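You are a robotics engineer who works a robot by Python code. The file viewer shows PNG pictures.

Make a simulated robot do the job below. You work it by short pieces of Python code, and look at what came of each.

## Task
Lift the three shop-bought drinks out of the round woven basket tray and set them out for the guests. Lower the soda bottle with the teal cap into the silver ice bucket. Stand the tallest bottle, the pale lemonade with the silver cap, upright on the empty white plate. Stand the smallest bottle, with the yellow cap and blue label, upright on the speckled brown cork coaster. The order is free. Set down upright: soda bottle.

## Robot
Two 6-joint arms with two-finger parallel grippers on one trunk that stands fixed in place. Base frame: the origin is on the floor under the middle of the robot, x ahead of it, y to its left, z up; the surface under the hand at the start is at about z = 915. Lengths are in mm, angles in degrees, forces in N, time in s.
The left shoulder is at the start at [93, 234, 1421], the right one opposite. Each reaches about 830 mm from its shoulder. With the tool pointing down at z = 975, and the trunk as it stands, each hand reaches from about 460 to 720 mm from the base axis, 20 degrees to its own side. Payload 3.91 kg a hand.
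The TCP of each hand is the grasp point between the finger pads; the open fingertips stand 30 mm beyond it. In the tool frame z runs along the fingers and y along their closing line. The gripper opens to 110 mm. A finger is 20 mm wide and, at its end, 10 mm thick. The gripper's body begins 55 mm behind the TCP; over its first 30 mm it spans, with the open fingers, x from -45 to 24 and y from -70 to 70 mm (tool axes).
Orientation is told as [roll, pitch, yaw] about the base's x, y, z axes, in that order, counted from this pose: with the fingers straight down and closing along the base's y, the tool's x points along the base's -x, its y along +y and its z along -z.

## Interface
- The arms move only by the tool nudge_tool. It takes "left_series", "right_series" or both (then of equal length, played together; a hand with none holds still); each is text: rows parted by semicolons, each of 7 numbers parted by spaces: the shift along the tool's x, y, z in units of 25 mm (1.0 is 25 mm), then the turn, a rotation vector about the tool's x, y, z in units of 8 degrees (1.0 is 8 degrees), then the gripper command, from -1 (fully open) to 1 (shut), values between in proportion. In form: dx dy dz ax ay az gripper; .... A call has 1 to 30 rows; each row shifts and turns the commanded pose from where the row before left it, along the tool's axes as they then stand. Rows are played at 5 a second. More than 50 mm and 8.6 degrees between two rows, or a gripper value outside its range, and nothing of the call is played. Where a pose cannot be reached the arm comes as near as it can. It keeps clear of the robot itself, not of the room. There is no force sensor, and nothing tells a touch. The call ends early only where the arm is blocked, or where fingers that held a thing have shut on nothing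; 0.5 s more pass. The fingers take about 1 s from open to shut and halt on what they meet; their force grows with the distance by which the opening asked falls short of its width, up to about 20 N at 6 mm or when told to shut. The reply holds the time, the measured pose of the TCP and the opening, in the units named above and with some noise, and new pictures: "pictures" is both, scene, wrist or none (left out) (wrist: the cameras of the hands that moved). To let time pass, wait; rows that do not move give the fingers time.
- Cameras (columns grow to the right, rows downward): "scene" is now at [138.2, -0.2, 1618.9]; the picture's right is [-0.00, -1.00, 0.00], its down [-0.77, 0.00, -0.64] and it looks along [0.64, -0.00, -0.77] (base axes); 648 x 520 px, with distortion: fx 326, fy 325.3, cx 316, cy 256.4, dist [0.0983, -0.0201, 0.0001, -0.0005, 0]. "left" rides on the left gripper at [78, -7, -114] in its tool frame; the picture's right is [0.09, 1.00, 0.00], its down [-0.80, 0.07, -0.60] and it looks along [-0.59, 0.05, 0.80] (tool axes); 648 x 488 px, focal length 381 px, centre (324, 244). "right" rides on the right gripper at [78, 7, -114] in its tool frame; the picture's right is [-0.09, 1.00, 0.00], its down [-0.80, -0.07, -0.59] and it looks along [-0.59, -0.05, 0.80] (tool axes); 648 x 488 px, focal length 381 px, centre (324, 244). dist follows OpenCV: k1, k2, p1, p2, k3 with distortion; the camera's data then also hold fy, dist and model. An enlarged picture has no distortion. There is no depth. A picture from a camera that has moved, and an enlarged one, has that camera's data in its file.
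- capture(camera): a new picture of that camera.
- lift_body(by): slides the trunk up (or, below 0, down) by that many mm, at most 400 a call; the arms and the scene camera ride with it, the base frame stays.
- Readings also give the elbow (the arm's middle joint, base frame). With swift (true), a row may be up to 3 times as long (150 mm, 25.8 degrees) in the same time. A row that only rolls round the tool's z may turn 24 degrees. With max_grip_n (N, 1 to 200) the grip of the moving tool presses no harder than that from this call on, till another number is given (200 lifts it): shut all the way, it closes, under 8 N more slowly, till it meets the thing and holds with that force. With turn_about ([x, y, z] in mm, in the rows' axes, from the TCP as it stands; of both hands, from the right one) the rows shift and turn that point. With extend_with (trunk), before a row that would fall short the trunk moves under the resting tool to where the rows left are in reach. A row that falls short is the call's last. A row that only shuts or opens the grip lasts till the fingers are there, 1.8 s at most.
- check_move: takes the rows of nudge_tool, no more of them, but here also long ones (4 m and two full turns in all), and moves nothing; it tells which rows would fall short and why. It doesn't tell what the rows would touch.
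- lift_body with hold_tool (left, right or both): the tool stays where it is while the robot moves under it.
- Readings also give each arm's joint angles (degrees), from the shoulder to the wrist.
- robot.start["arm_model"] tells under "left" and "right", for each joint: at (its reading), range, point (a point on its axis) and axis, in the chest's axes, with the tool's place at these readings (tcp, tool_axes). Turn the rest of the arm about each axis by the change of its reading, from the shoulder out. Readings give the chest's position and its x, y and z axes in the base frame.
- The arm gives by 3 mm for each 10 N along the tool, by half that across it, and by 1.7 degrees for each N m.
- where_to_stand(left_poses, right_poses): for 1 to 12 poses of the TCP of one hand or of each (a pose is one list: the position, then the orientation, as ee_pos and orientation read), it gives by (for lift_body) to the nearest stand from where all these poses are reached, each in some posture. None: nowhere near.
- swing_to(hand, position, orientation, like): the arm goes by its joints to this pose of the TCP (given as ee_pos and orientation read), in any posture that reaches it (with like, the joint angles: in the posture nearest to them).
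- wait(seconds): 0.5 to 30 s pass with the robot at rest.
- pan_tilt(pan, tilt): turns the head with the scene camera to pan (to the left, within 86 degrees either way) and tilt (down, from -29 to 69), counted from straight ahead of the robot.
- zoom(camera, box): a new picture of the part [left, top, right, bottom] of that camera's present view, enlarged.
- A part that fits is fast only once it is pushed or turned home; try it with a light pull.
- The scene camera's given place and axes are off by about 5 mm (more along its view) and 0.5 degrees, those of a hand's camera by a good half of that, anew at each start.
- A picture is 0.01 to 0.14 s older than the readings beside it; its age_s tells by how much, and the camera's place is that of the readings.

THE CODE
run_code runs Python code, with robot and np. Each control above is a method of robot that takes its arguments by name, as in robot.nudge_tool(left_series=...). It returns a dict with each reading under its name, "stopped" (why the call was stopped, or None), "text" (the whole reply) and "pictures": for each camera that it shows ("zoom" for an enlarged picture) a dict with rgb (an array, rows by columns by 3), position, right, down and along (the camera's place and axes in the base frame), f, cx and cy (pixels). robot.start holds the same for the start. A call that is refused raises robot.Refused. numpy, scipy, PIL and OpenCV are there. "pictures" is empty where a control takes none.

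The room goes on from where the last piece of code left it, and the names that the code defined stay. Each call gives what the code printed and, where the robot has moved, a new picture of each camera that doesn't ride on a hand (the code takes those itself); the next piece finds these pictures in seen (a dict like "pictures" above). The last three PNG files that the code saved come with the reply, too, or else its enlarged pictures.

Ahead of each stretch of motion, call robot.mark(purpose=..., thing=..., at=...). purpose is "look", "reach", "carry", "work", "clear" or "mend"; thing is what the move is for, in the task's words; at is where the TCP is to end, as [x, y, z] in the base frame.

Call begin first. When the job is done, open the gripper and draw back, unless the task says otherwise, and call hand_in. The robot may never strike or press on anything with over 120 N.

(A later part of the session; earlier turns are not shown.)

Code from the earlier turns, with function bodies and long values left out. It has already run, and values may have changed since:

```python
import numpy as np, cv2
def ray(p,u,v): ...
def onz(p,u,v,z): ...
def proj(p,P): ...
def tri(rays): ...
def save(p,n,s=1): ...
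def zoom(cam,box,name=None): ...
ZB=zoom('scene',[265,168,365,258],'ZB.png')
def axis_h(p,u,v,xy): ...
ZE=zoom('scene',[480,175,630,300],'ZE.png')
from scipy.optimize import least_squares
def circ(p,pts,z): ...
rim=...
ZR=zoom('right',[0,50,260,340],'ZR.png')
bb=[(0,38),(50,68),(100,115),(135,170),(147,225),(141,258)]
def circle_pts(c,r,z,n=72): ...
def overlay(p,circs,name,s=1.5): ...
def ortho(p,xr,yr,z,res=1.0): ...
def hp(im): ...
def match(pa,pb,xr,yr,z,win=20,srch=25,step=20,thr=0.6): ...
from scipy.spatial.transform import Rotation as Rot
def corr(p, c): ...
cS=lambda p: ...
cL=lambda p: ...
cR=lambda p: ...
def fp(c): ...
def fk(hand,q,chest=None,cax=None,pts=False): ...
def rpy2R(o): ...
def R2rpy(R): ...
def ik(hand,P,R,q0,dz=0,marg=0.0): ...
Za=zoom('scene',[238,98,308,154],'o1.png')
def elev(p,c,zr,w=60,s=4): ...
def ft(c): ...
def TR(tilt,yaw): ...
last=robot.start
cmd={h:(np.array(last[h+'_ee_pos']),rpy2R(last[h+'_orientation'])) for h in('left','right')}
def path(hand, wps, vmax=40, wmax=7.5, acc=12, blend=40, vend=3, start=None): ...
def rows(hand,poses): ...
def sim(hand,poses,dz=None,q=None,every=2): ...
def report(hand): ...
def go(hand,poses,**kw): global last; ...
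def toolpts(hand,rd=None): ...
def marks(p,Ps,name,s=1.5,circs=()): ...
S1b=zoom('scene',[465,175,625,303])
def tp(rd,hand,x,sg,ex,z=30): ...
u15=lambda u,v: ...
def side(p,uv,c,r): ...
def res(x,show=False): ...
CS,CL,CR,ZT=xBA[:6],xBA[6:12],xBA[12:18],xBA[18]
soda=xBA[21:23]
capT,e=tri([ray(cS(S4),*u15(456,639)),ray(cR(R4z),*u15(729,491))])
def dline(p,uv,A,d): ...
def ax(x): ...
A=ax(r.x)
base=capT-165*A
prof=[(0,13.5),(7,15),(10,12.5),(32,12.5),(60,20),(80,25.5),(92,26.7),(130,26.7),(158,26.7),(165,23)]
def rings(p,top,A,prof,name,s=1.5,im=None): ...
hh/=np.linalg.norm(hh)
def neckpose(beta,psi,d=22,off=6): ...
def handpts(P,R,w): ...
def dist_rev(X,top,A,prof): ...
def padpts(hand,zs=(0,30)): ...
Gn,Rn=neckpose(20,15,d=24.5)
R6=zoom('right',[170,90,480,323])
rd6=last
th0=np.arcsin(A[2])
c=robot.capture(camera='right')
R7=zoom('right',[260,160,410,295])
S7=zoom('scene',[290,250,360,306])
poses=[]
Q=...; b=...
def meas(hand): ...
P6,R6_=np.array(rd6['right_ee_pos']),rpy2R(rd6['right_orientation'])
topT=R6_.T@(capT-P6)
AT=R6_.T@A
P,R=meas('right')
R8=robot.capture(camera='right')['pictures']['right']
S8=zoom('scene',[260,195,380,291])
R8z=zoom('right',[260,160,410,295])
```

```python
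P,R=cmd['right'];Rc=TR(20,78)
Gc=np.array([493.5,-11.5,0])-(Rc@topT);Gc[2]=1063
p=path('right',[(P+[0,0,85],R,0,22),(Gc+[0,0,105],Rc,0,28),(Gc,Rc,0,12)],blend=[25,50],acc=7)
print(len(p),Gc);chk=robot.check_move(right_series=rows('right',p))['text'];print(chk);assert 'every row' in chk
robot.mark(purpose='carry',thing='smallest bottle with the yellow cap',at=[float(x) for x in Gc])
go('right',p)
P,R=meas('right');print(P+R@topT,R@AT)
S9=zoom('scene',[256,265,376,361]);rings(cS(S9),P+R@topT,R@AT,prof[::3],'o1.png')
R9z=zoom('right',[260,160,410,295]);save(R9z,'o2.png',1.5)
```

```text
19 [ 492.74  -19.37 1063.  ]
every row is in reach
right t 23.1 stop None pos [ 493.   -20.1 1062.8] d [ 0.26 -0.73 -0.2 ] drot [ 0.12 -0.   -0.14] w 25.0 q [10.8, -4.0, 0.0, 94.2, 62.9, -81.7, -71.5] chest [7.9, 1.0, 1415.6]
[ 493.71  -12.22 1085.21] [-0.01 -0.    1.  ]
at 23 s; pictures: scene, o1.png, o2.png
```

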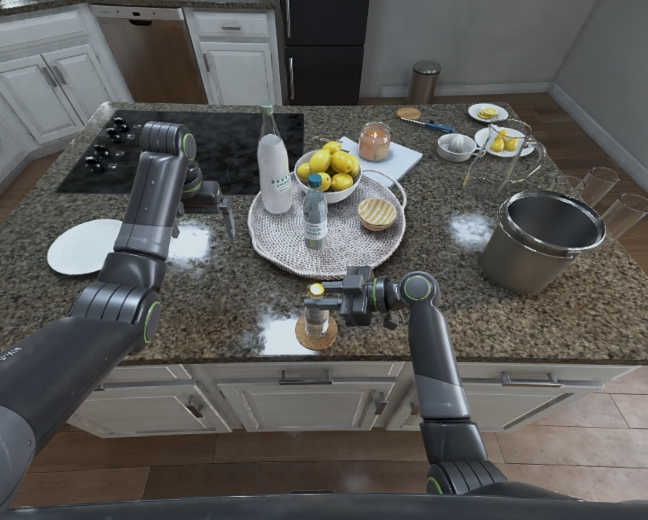

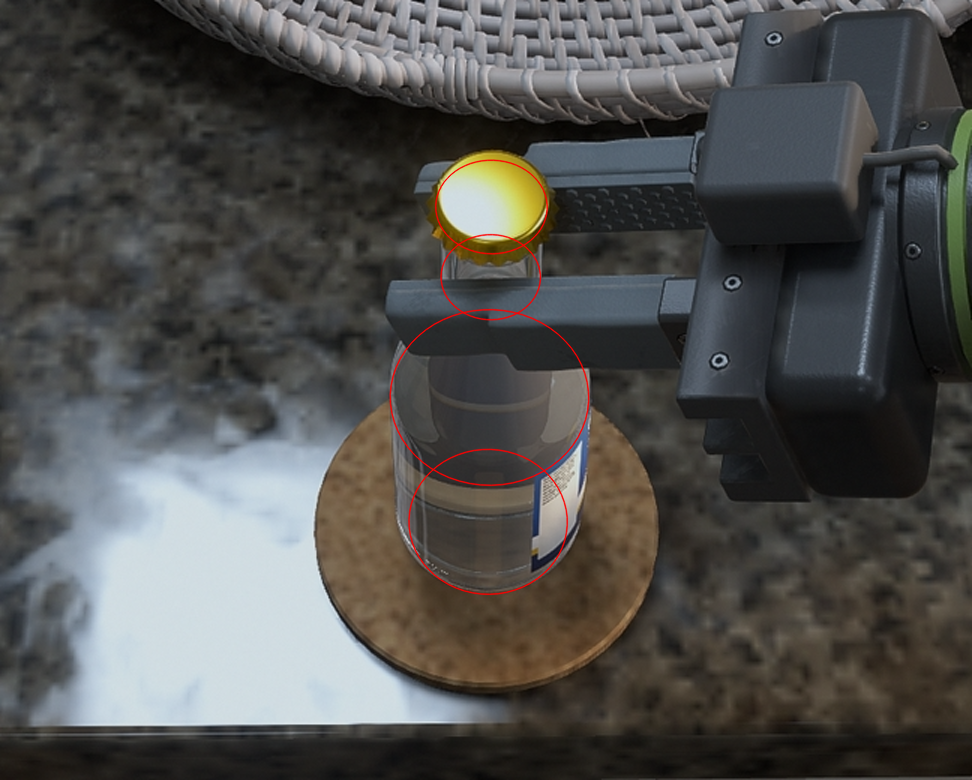

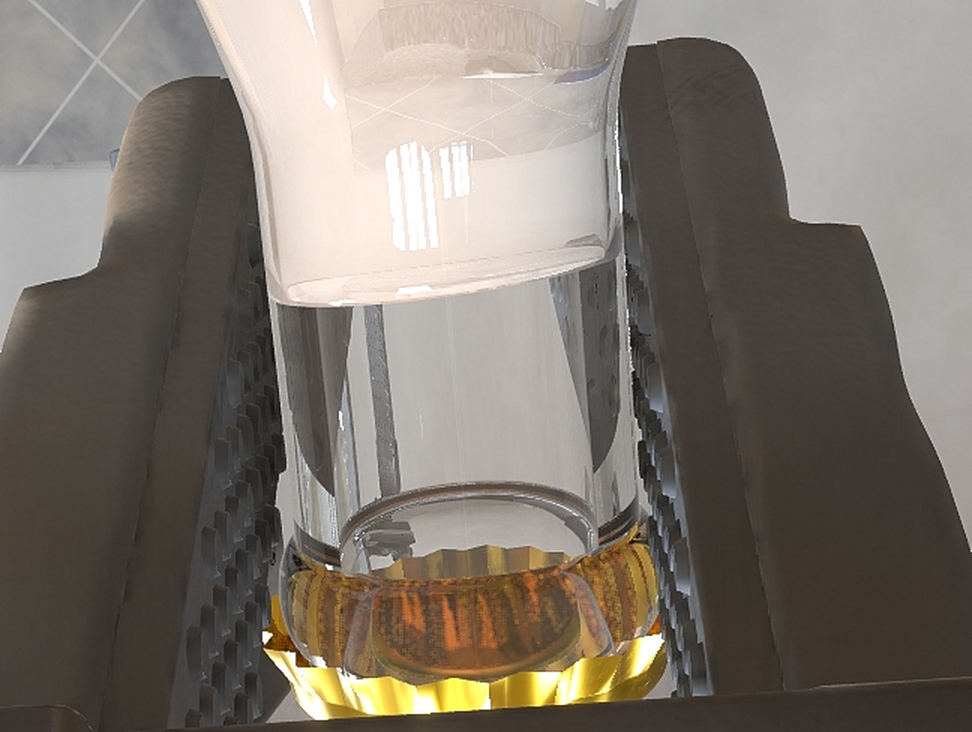

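```python
go('right',[(Gc-[0,0,1.5],Rc,0),(Gc-[0,0,3],Rc,0)])
S10=zoom('scene',[256,265,376,361]);save(S10,'o1.png',1.5)
R10z=zoom('right',[260,160,410,295]);save(R10z,'o2.png',1.5)
def shift(a,b,box,s=25):
    x0,y0,x1,y1=box;g=lambda p:cv2.cvtColor(p['rgb'],cv2.COLOR_RGB2GRAY).astype(np.float32)
    R=cv2.matchTemplate(cv2.copyMakeBorder(g(b),s,s,s,s,cv2.BORDER_REPLICATE)[y0:y1+2*s,x0:x1+2*s],g(a)[y0:y1,x0:x1],cv2.TM_CCOEFF_NORMED)
    _,m,_,(u,v)=cv2.minMaxLoc(R)
    if 0<u<2*s and 0<v<2*s:
        u,v=u+(R[v,u-1]-R[v,u+1])/(2*(R[v,u-1]-2*m+R[v,u+1])),v+(R[v-1,u]-R[v+1,u])/(2*(R[v-1,u]-2*m+R[v+1,u]))
    return round(float(u-s),2),round(float(v-s),2),round(m,2)
print('cap',shift(S9,S10,(295,98,362,170)),'base',shift(S9,S10,(275,310,385,385)),'hand',shift(S9,S10,(460,60,580,260)),'coaster',shift(S9,S10,(230,410,430,465)),'in hand',shift(R9z,R10z,(210,320,420,470)))
```

```text
right t 23.7 stop None pos [ 492.3  -20.8 1060.6] d [-0.44 -1.43  0.6 ] drot [ 0.25 -0.   -0.27] w 25.0 q [10.7, -4.0, 0.0, 94.0, 63.1, -81.5, -71.9] chest [7.4, 1.0, 1415.8]
cap (0.23, 3.01, 1.0) base (-0.72, 1.87, 0.98) hand (0.25, 3.75, 0.98) coaster (0.16, -0.13, 1.0) in hand (-0.02, 0.01, 0.99)
at 24 s; pictures: scene, o1.png, o2.png
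```

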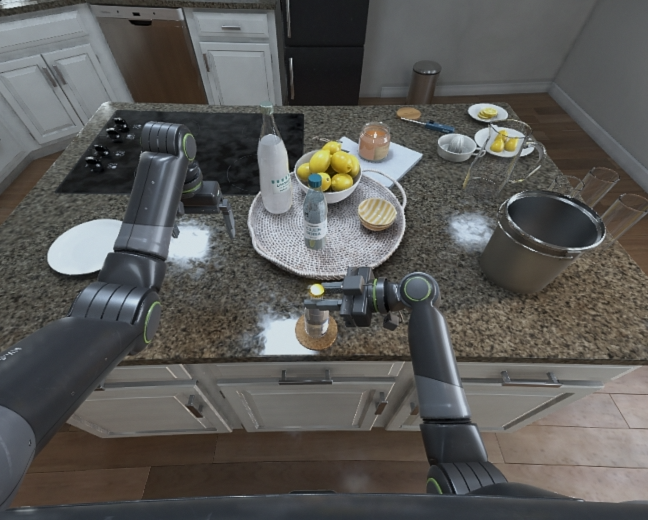

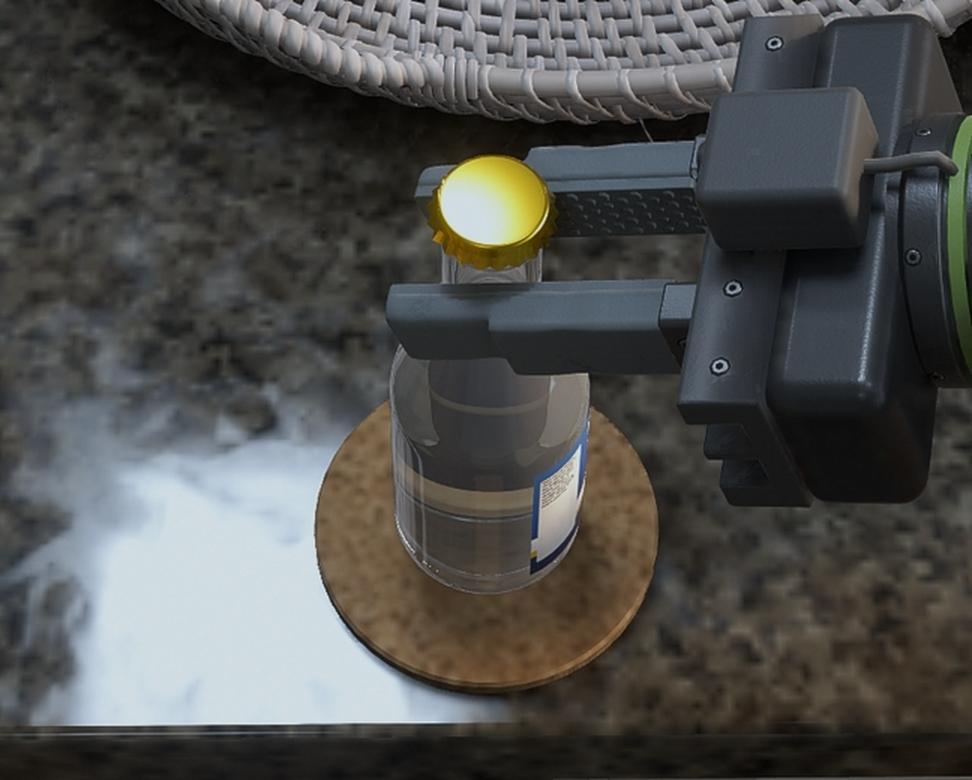

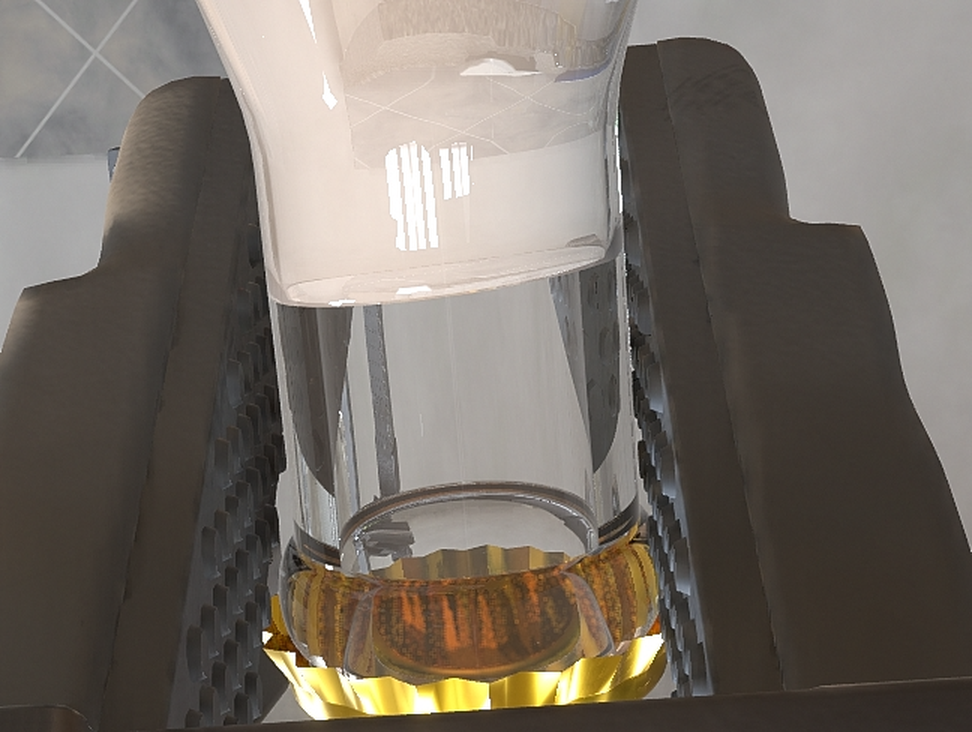

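```python
ZB2=zoom('scene',[265,168,365,258]);print('soda cap shift px',shift(ZB,ZB2,(285,30,365,115)),'bowl',shift(ZB,ZB2,(410,20,560,150)))
robot.mark(purpose='clear',thing='smallest bottle with the yellow cap',at=[float(x) for x in Gc+[0,0,75]])
Gr=Gc-[0,0,3]
go('right',[(Gr,Rc,66)],pictures='none')
Ro=TR(40,35);Go=np.array([*soda,1145])-8*Ro[:,2];preo=Go-60*Ro[:,2]
p=path('right',[(Gr+[0,-8,95],Rc,66,22),(preo-25*Ro[:,2],Ro,70,36),(preo,Ro,70,20)],blend=[40,25],acc=8)
stop=np.array([493.5,-12,1088])
print(len(p),[round(dist_rev(handpts(*x),stop,np.array([0,0,1.]),prof)) for x in p])
chk=robot.check_move(right_series=rows('right',p))['text'];print(chk);assert 'every row' in chk
assert last['right_width']>55
robot.mark(purpose='reach',thing='soda bottle with the teal cap',at=[float(x) for x in Go])
go('right',p)
sprof=[(0,15.8),(17.5,15.8),(20,14),(40,19),(58,23),(100,31.5),(215,32),(227,29)]
UP=np.array([0,0,1.]);sodaT=np.array([*soda,1153.4])
R11=zoom('right',[130,0,530,300]);rings(cR(R11),sodaT,UP,sprof,'o1.png',im=marks(cR(R11),padpts('right'),None))
S11=zoom('scene',[270,140,390,236]);rings(cS(S11),sodaT,UP,sprof,'o2.png',im=marks(cS(S11),padpts('right'),None))
S11b=zoom('scene',[256,265,376,361],'o3.png');rd11=last
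```

```text
soda cap shift px (-0.02, -0.11, 0.99) bowl (0.41, 1.14, 0.99)
right t 24.7 stop None pos [ 492.3  -18.7 1060.5] d [-0.44  0.67  0.5 ] drot [-0.11 -0.    0.07] w 65.6 q [10.7, -3.9, 0.0, 93.8, 63.0, -81.6, -71.6] chest [6.7, 0.9, 1414.2]
18 [18, 17, 17, 22, 34, 48, 56, 62, 75, 93, 112, 127, 135, 141, 145, 144, 142, 141]
every row is in reach
right t 28.7 stop None pos [ 717.1  -43.3 1188.9] d [-0.45 -1.06  0.19] drot [-0.27 -0.1   0.19] w 68.7 q [44.8, -3.2, 0.0, 78.6, 19.3, -74.2, -19.0] chest [8.0, 0.2, 1415.1]
at 29 s; pictures: scene, o1.png, o2.png, o3.png
```

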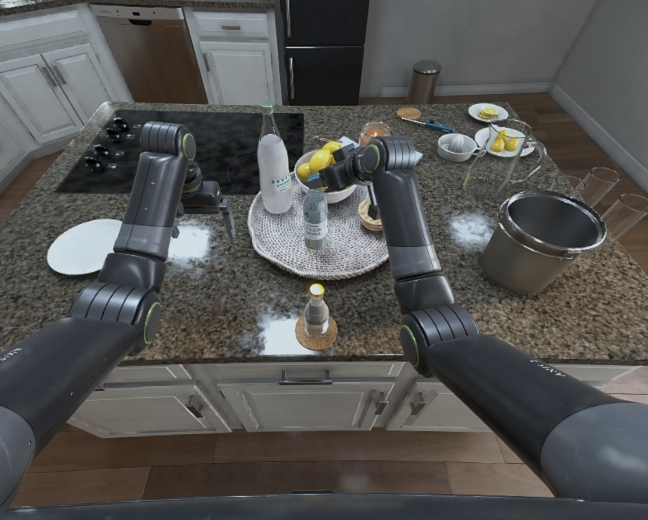

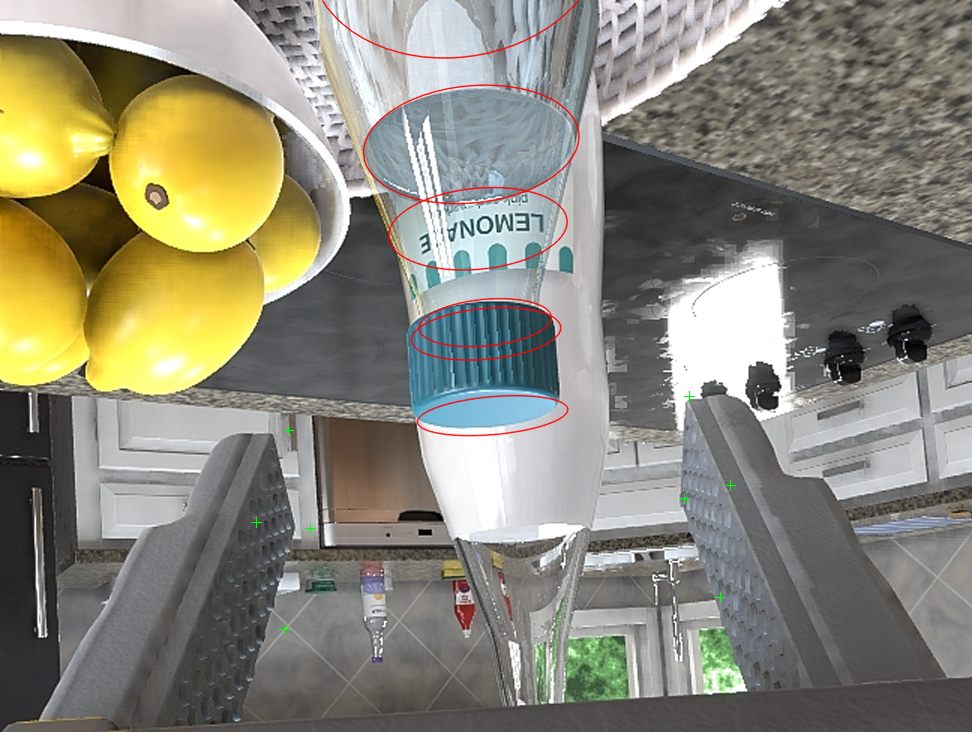

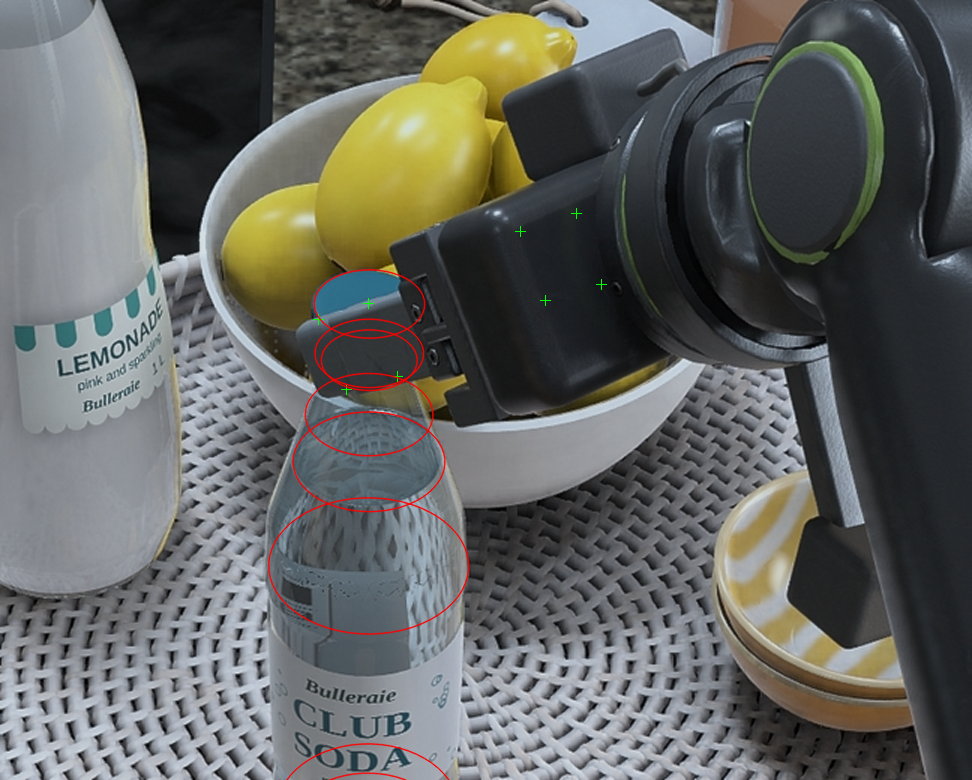

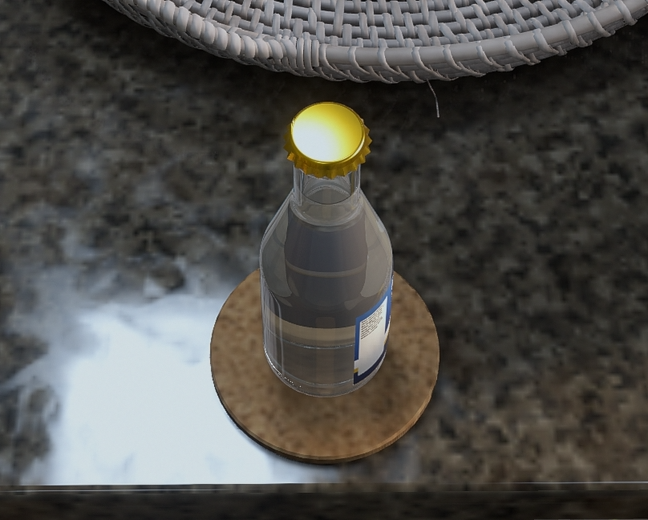

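```python
sodaT=np.array([761,-12.8,1152.2])
Go=sodaT-[0,0,9]-8*Ro[:,2]
p=path('right',[(Go,Ro,62)],vmax=20,acc=8)
go('right',p+[(Go,Ro,0),(Go,Ro,0)]);rd12=last
R12=zoom('right',[250,130,420,283]);rings(cR(R12),sodaT,UP,sprof,'o1.png',im=marks(cR(R12),padpts('right',(8,30)),None))
S12=zoom('scene',[275,150,365,222]);save(S12,'o2.png',1.5)
# lemonade from this viewpoint
lemobs=[(cR(R11),u15(501,700)),(cR(R11),u15(567,700)),(cR(R11),u15(454,540)),(cR(R11),u15(592,528))]
for q_,uv in lemobs:
    o,d=ray(q_,*uv);print(o,np.degrees(np.arctan2(d[1],d[0])))
print(tri([ray(cR(R11),*u15(523,534)),ray(cS(Za),300,384)]))
```

```text
right t 31.2 stop None pos [ 756.7  -17.  1147.8] d [ 0.72 -0.68 -0.54] drot [-0.08 -0.1  -0.06] w 30.6 q [49.6, -4.5, 0.0, 60.9, 19.5, -61.0, -22.1] chest [8.1, 0.5, 1415.1]
[ 601.31 -120.7  1202.34] 33.45651135237367
[ 601.31 -120.7  1202.34] 37.48681763552059
[ 601.31 -120.7  1202.34] 31.321677922602674
[ 601.31 -120.7  1202.34] 39.889818518793156
(array([ 911.77,  101.36, 1155.7 ]), [0.5, 0.5])
at 31 s; pictures: scene, o1.png, o2.png
```

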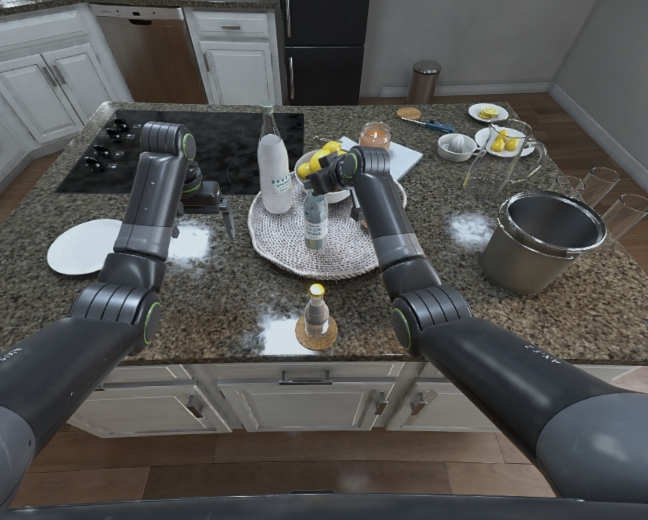

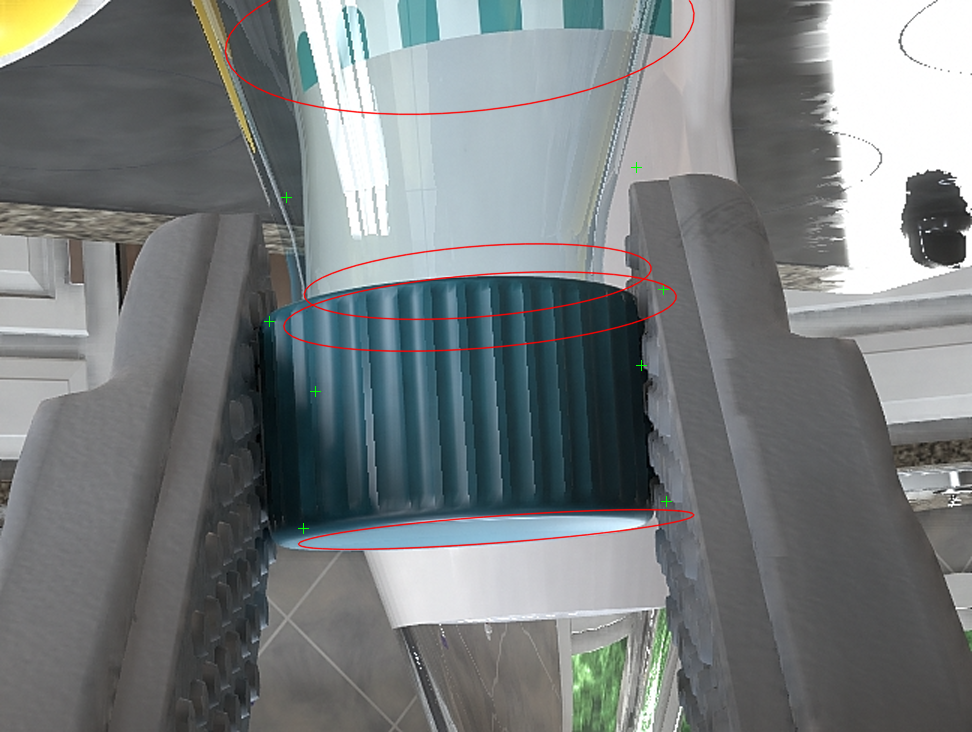

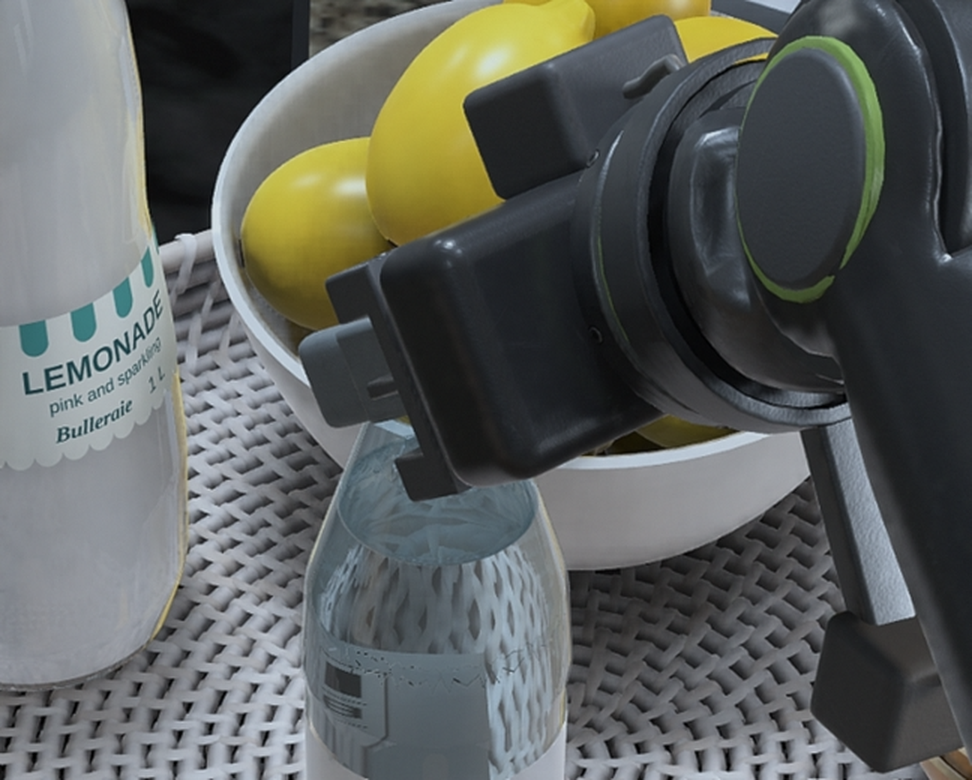

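```python
def fb(x):
    a=np.array([onz(cS(ZE),u,v,x[2])[:2] for u,v in rim]);b=np.array([onz(cR(ZR),u,v,ZT+1)[:2] for u,v in bb]+[onz(cS(S1b),*u15(u,v),ZT+1)[:2] for u,v in [(127,530),(160,613),(260,692),(385,722),(470,700)]])
    return np.r_[np.linalg.norm(a-x[:2],axis=1)-x[3],np.linalg.norm(b-x[:2],axis=1)-x[4]]
r=least_squares(fb,[672,-531,1101,96,79]);print('bucket',r.x);bucket=r.x[:2];rimz=r.x[2]
print('pitcher base',onz(cS(S1b),*u15(135,85),ZT),'glass',onz(cS(S1b),*u15(790,420),ZT))
Rb=TR(40,-22);Gb=np.array([*bucket,1143.2])-8*Rb[:,2]
robot.mark(purpose='carry',thing='soda bottle with the teal cap',at=[float(x) for x in Gb])
go('right',path('right',[(Go+[0,0,70],Ro,0)],vmax=20,acc=7))
R13=zoom('right',[250,130,420,283]);save(R13,'o1.png',1.5);print(shift(R12,R13,(200,180,410,370)))
```

```text
bucket [ 670.64 -532.94 1103.04   95.5    79.38]
pitcher base [1003.13 -563.56  916.17] glass [ 757.52 -790.7   916.17]
right t 33.7 stop None pos [ 757.5  -19.2 1216.9] d [ 1.52 -2.88 -1.44] drot [-0.1 -0.   0. ] w 30.6 q [54.0, -3.2, 0.0, 67.0, 19.4, -70.6, -17.5] chest [9.2, 1.9, 1414.6]
(0.02, -0.21, 0.9)
at 34 s; pictures: scene, o1.png
```

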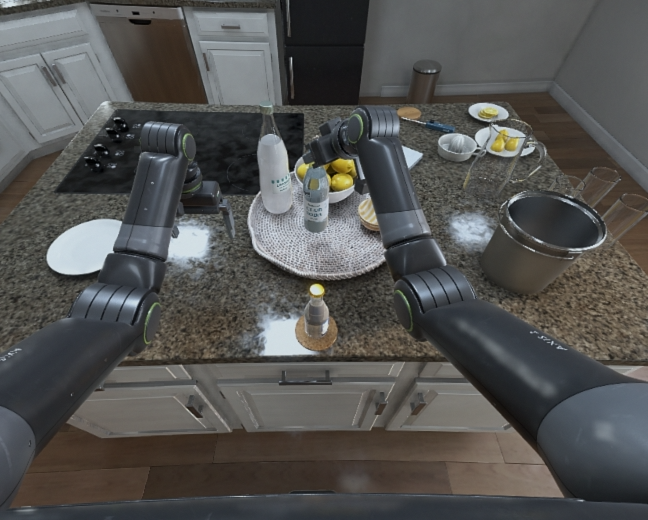

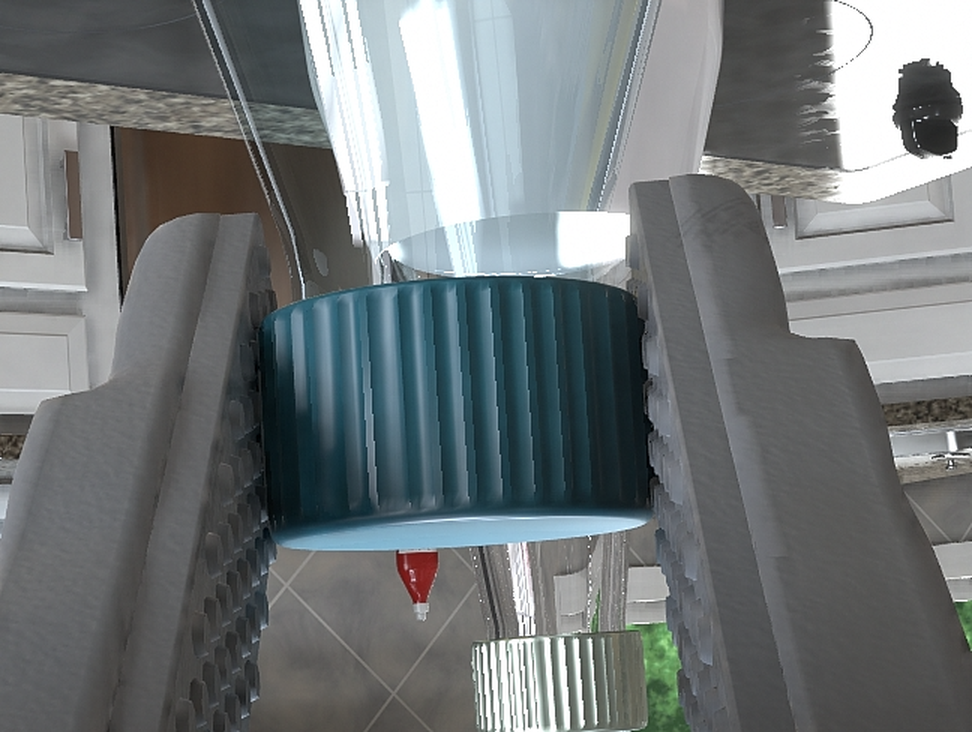

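```python
print('lem cap top',tri([ray(cR(R13),*u15(561,732)),ray(cS(Za),262,60)]))
zb=lambda z: np.array([Gb[0],Gb[1],z+222.5])
p=path('right',[(np.array([740,-190,1380.]),TR(40,15),0,38),(zb(1160),Rb,0,38),(zb(985),Rb,0,22)],blend=[100,55],acc=7)
print(len(p));sim('right',p,every=3)
for P,R,w in p:
    c_=P+8*R[:,2];dd=np.linalg.norm(c_[:2]-bucket)
    if 20<dd<170: print(round(dd),round(P[2]-222.5-rimz))
chk=robot.check_move(right_series=rows('right',p[:30]))['text'];print(chk);assert 'every row' in chk and len(p)<=30
go('right',p)
R14=zoom('right',[250,130,420,283]);print(shift(R12,R14,(200,195,410,350)))
S14=zoom('scene',[440,120,640,300]);save(S14,'o1.png',1.5)
save(robot.capture(camera='right')['pictures']['right'],'o2.png',1.5)
```

```text
lem cap top (array([ 913.82,  101.87, 1245.95]), [0.3, 0.3])
27
0 [ 756.  -19. 1221.] q [ 55.  -3.  64.  20. -69. -17.] err 0.0 cam [ 643.  -98. 1235.] wr [ 636. -102. 1343.] el [ 379. -176. 1228.] 0
3 [ 752.  -57. 1257.] q [ 56.   1.  71.  19. -76. -12.] err 0.0 cam [ 633. -127. 1270.] wr [ 627. -131. 1379.] el [ 385. -196. 1231.] 0
6 [ 745. -133. 1326.] q [ 58.   9.  80.  20. -86.  -3.] err 0.0 cam [ 617. -184. 1340.] wr [ 610. -187. 1448.] el [ 401. -243. 1254.] 0
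9 [ 730. -231. 1374.] q [ 59.  20.  85.  23. -93.   5.] err 0.0 cam [ 595. -256. 1388.] wr [ 587. -257. 1496.] el [ 403. -309. 1277.] 0
12 [ 707. -338. 1381.] q [ 55.  33.  89.  27. -94.  12.] err 0.0 cam [ 570. -335. 1395.] wr [ 562. -335. 1503.] el [ 378. -383. 1283.] 0
15 [ 684. -446. 1382.] q [ 51.  45.  88.  30. -91.  18.] err 0.0 cam [ 550. -415. 1395.] wr [ 542. -414. 1504.] el [ 340. -449. 1298.] 0
18 [ 665. -530. 1341.] q [ 44.  52.  84.  31. -83.  22.] err 0.0 cam [ 538. -478. 1355.] wr [ 530. -475. 1463.] el [ 296. -488. 1292.] 0
21 [ 665. -531. 1261.] q [ 35.  49.  84.  28. -74.  24.] err 0.0 cam [ 538. -479. 1275.] wr [ 530. -476. 1384.] el [ 272. -481. 1249.] 0
24 [ 665. -531. 1217.] q [ 32.  46.  82.  26. -69.  23.] err 0.0 cam [ 538. -479. 1231.] wr [ 530. -476. 1339.] el [ 262. -473. 1228.] 0
26 [ 665. -531. 1208.] q [ 31.  45.  82.  25. -68.  23.] err 0.0 cam [ 538. -479. 1221.] wr [ 530. -476. 1330.] el [ 260. -471. 1223.] 0
162 56
125 56
88 56
51 56
every row is in reach
right t 39.8 stop None pos [ 663.7 -534.8 1203.7] d [-1.26 -4.16 -3.8 ] drot [-0.02  0.3   0.06] w 30.6 q [29.7, 46.6, 0.0, 83.6, 26.0, -68.3, 24.4] chest [7.6, -2.5, 1415.3]
(3.87, -3.13, 0.69)
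at 40 s; pictures: scene, o1.png, o2.png
```

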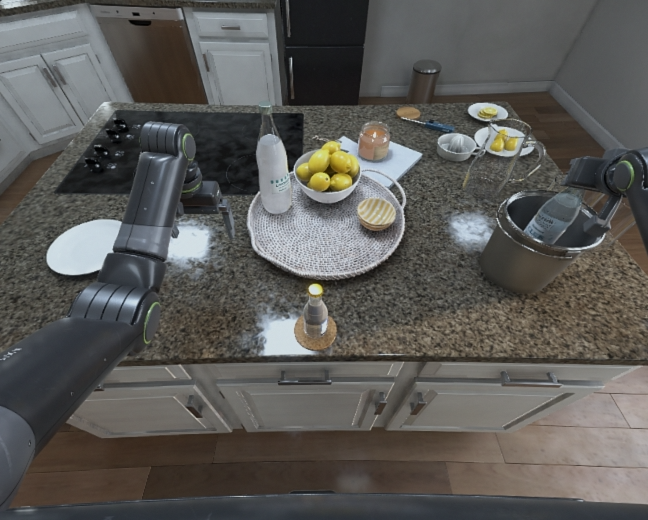

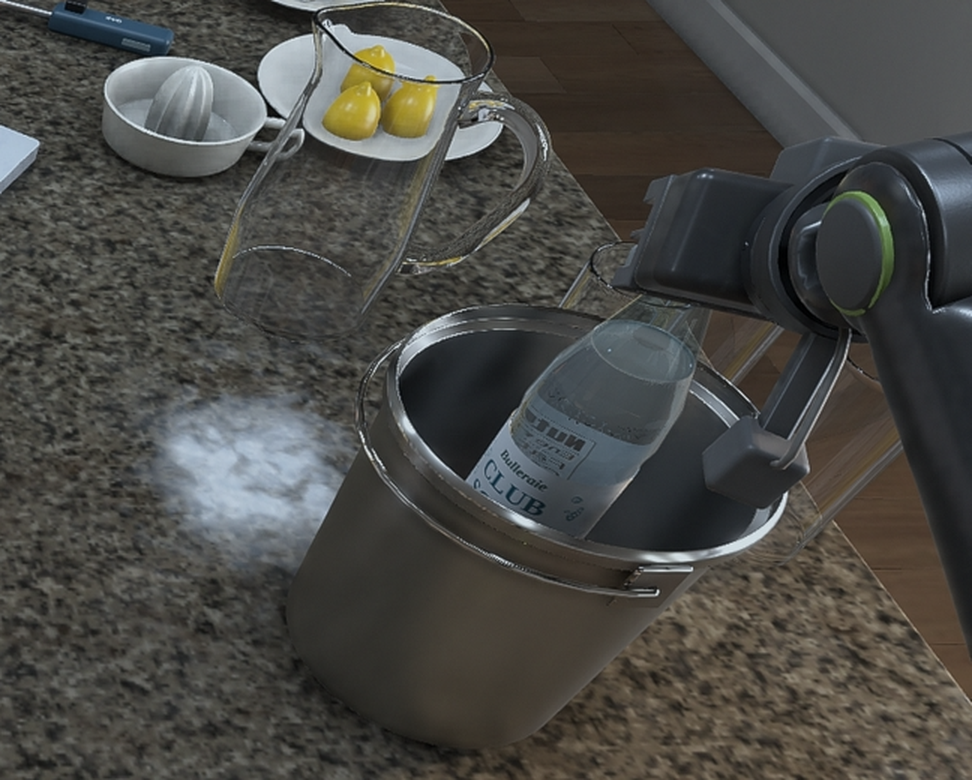

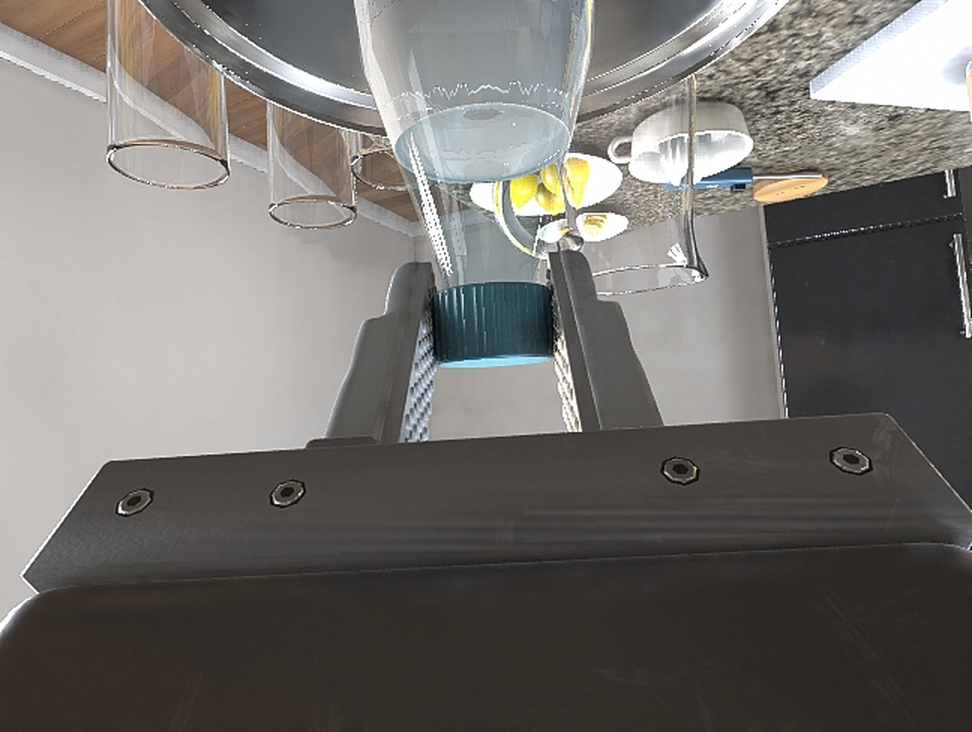

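```python
ref=zoom('right',[200,40,440,256]);prev=cmd['right'][0];dz0=-3.8
for z in (965,948,940,934,929,925,921,918):
    T=zb(z)
    go('right',[(prev+(T-prev)*f,Rb,0) for f in ((.3,.7,1) if prev[2]-T[2]>10 else (1,))],pictures='none');prev=T
    cur=zoom('right',[200,40,440,256]);s1=shift(ref,cur,(245,385,445,487),15);s2=shift(ref,cur,(185,70,470,220),15)
    dz=last['right_ee_pos'][2]-T[2];print(z,'base',round(last['right_ee_pos'][2]-222.5,1),round(dz,1),s1,s2)
    ref=cur
    if dz-dz0>2.2 or abs(s1[1])>2.5 or last['stopped']: break
save(cur,'o1.png',1.5);S15=zoom('scene',[440,120,640,300]);save(S15,'o2.png',1.5)
```

```text
right t 40.9 stop None pos [ 665.9 -534.7 1185.3] d [ 0.94 -4.06 -2.2 ] drot [-0.09  0.1   0.26] w 30.6 q [28.3, 45.4, 0.0, 82.6, 25.0, -65.7, 24.3] chest [7.6, -2.5, 1415.3]
965 base 962.8 -2.2 (-0.01, 0.0, 1.0) (2.89, 9.43, 0.64)
right t 42.8 stop None pos [ 664.7 -532.4 1168.5] d [-0.26 -1.76 -2.  ] drot [ 0.08 -0.    0.32] w 30.6 q [27.5, 43.9, 0.0, 81.6, 23.7, -63.9, 24.2] chest [7.7, -2.4, 1415.3]
948 base 946.0 -2.0 (-0.0, -0.0, 1.0) (1.0, 2.87, 0.32)
right t 43.4 stop None pos [ 666.2 -533.1 1161.6] d [ 1.24 -2.46 -0.9 ] drot [-0.09 -0.    0.26] w 30.6 q [27.1, 43.4, 0.0, 81.0, 23.2, -62.9, 24.0] chest [7.7, -2.6, 1415.3]
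940 base 939.1 -0.9 (-0.01, 0.0, 1.0) (-0.02, -0.18, 0.67)
at 43 s; pictures: scene, o1.png, o2.png
```

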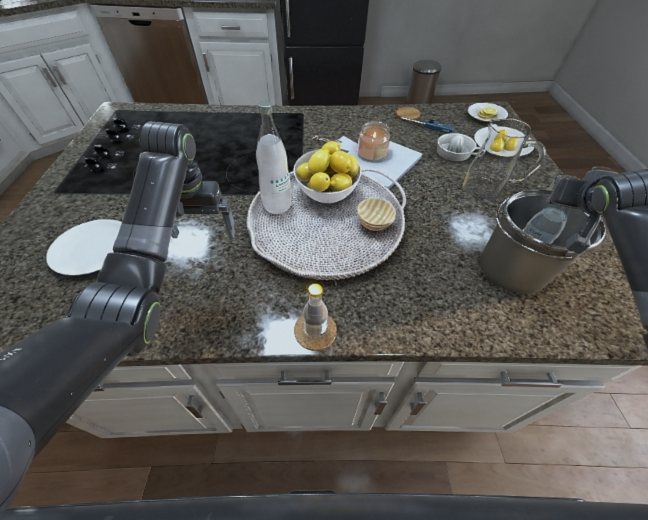

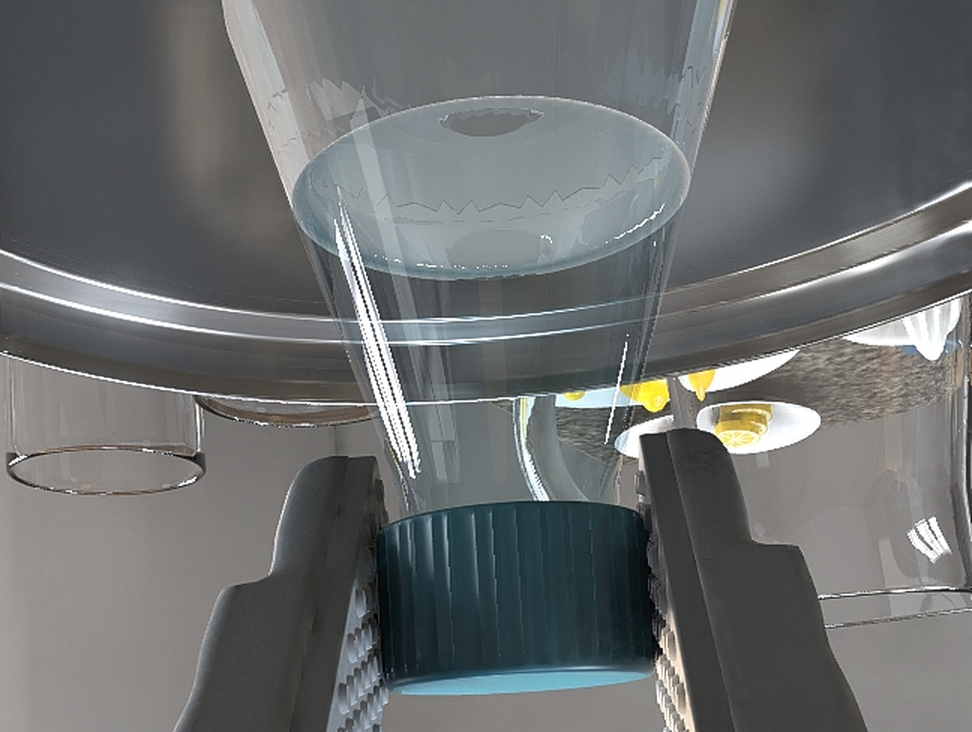

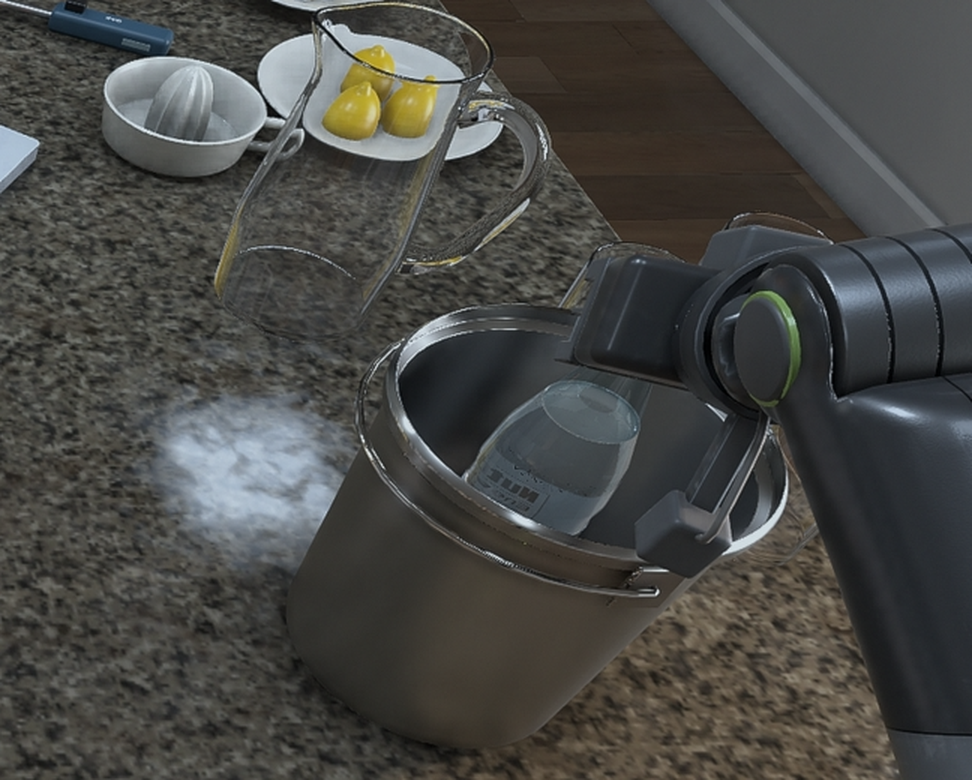

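```python
for z in (934,929,925,921,918,915):
    T=zb(z)
    go('right',[(T,Rb,0)],pictures='none');prev=T
    cur=zoom('right',[200,40,440,256]);s1=shift(ref,cur,(255,335,435,465),15)
    dz=last['right_ee_pos'][2]-T[2];print(z,'base',round(last['right_ee_pos'][2]-222.5,1),round(dz,1),s1,last['chest axes'][2])
    ref=cur
    if dz>1.5 or abs(s1[1])>1.5 or last['stopped']: break
save(cur,'o1.png',1.5);S15=zoom('scene',[440,120,640,300]);save(S15,'o2.png',1.5)
```

```text
right t 44.0 stop None pos [ 663.7 -531.4 1154.8] d [-1.26 -0.76 -1.7 ] drot [-0.09 -0.    0.26] w 30.6 q [26.7, 43.1, 0.0, 80.6, 23.0, -62.2, 24.0] chest [7.6, -2.6, 1415.3]
934 base 932.3 -1.7 (0.0, 0.02, 1.0) [0.0056, -0.0018, 1.0]
right t 44.6 stop None pos [ 665.1 -532.6 1150.3] d [ 0.14 -1.96 -1.2 ] drot [-0.09  0.1   0.26] w 30.6 q [26.5, 42.7, 0.0, 80.1, 22.7, -61.5, 23.8] chest [7.6, -2.6, 1415.3]
929 base 927.8 -1.2 (-0.01, 0.02, 1.0) [0.0056, -0.0018, 1.0]
right t 45.3 stop None pos [ 665.4 -531.7 1146.1] d [ 0.44 -1.06 -1.4 ] drot [-0.09 -0.    0.26] w 30.6 q [26.3, 42.4, 0.0, 79.8, 22.5, -60.9, 23.8] chest [7.6, -2.6, 1415.3]
925 base 923.6 -1.4 (-0.0, 0.02, 1.0) [0.0055, -0.0018, 1.0]
right t 45.9 stop None pos [ 665.4 -532.  1142.9] d [ 0.44 -1.36 -0.6 ] drot [-0.09 -0.    0.26] w 30.6 q [26.1, 42.1, 0.0, 79.4, 22.3, -60.4, 23.7] chest [7.6, -2.6, 1415.3]
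921 base 920.4 -0.6 (-0.01, 0.11, 0.97) [0.0055, -0.0018, 1.0]
right t 46.2 stop None pos [ 664.7 -532.7 1141.6] d [-0.26 -2.06  1.1 ] drot [-0.17 -0.    0.19] w 30.6 q [26.1, 42.1, 0.0, 79.2, 22.2, -60.1, 23.6] chest [7.4, -2.3, 1415.4]
918 base 919.1 1.1 (-0.0, -0.05, 0.95) [0.0054, -0.0016, 1.0]
right t 46.7 stop None pos [ 663.3 -531.8 1141.2] d [-1.66 -1.16  3.7 ] drot [ 0.25 -0.5   0.13] w 30.6 q [25.9, 41.8, 0.0, 79.2, 21.7, -59.8, 23.6] chest [6.2, -1.1, 1414.8]
915 base 918.7 3.7 (-0.02, -0.14, 0.99) [0.0044, -0.0007, 1.0]
at 47 s; pictures: scene, o1.png, o2.png
```

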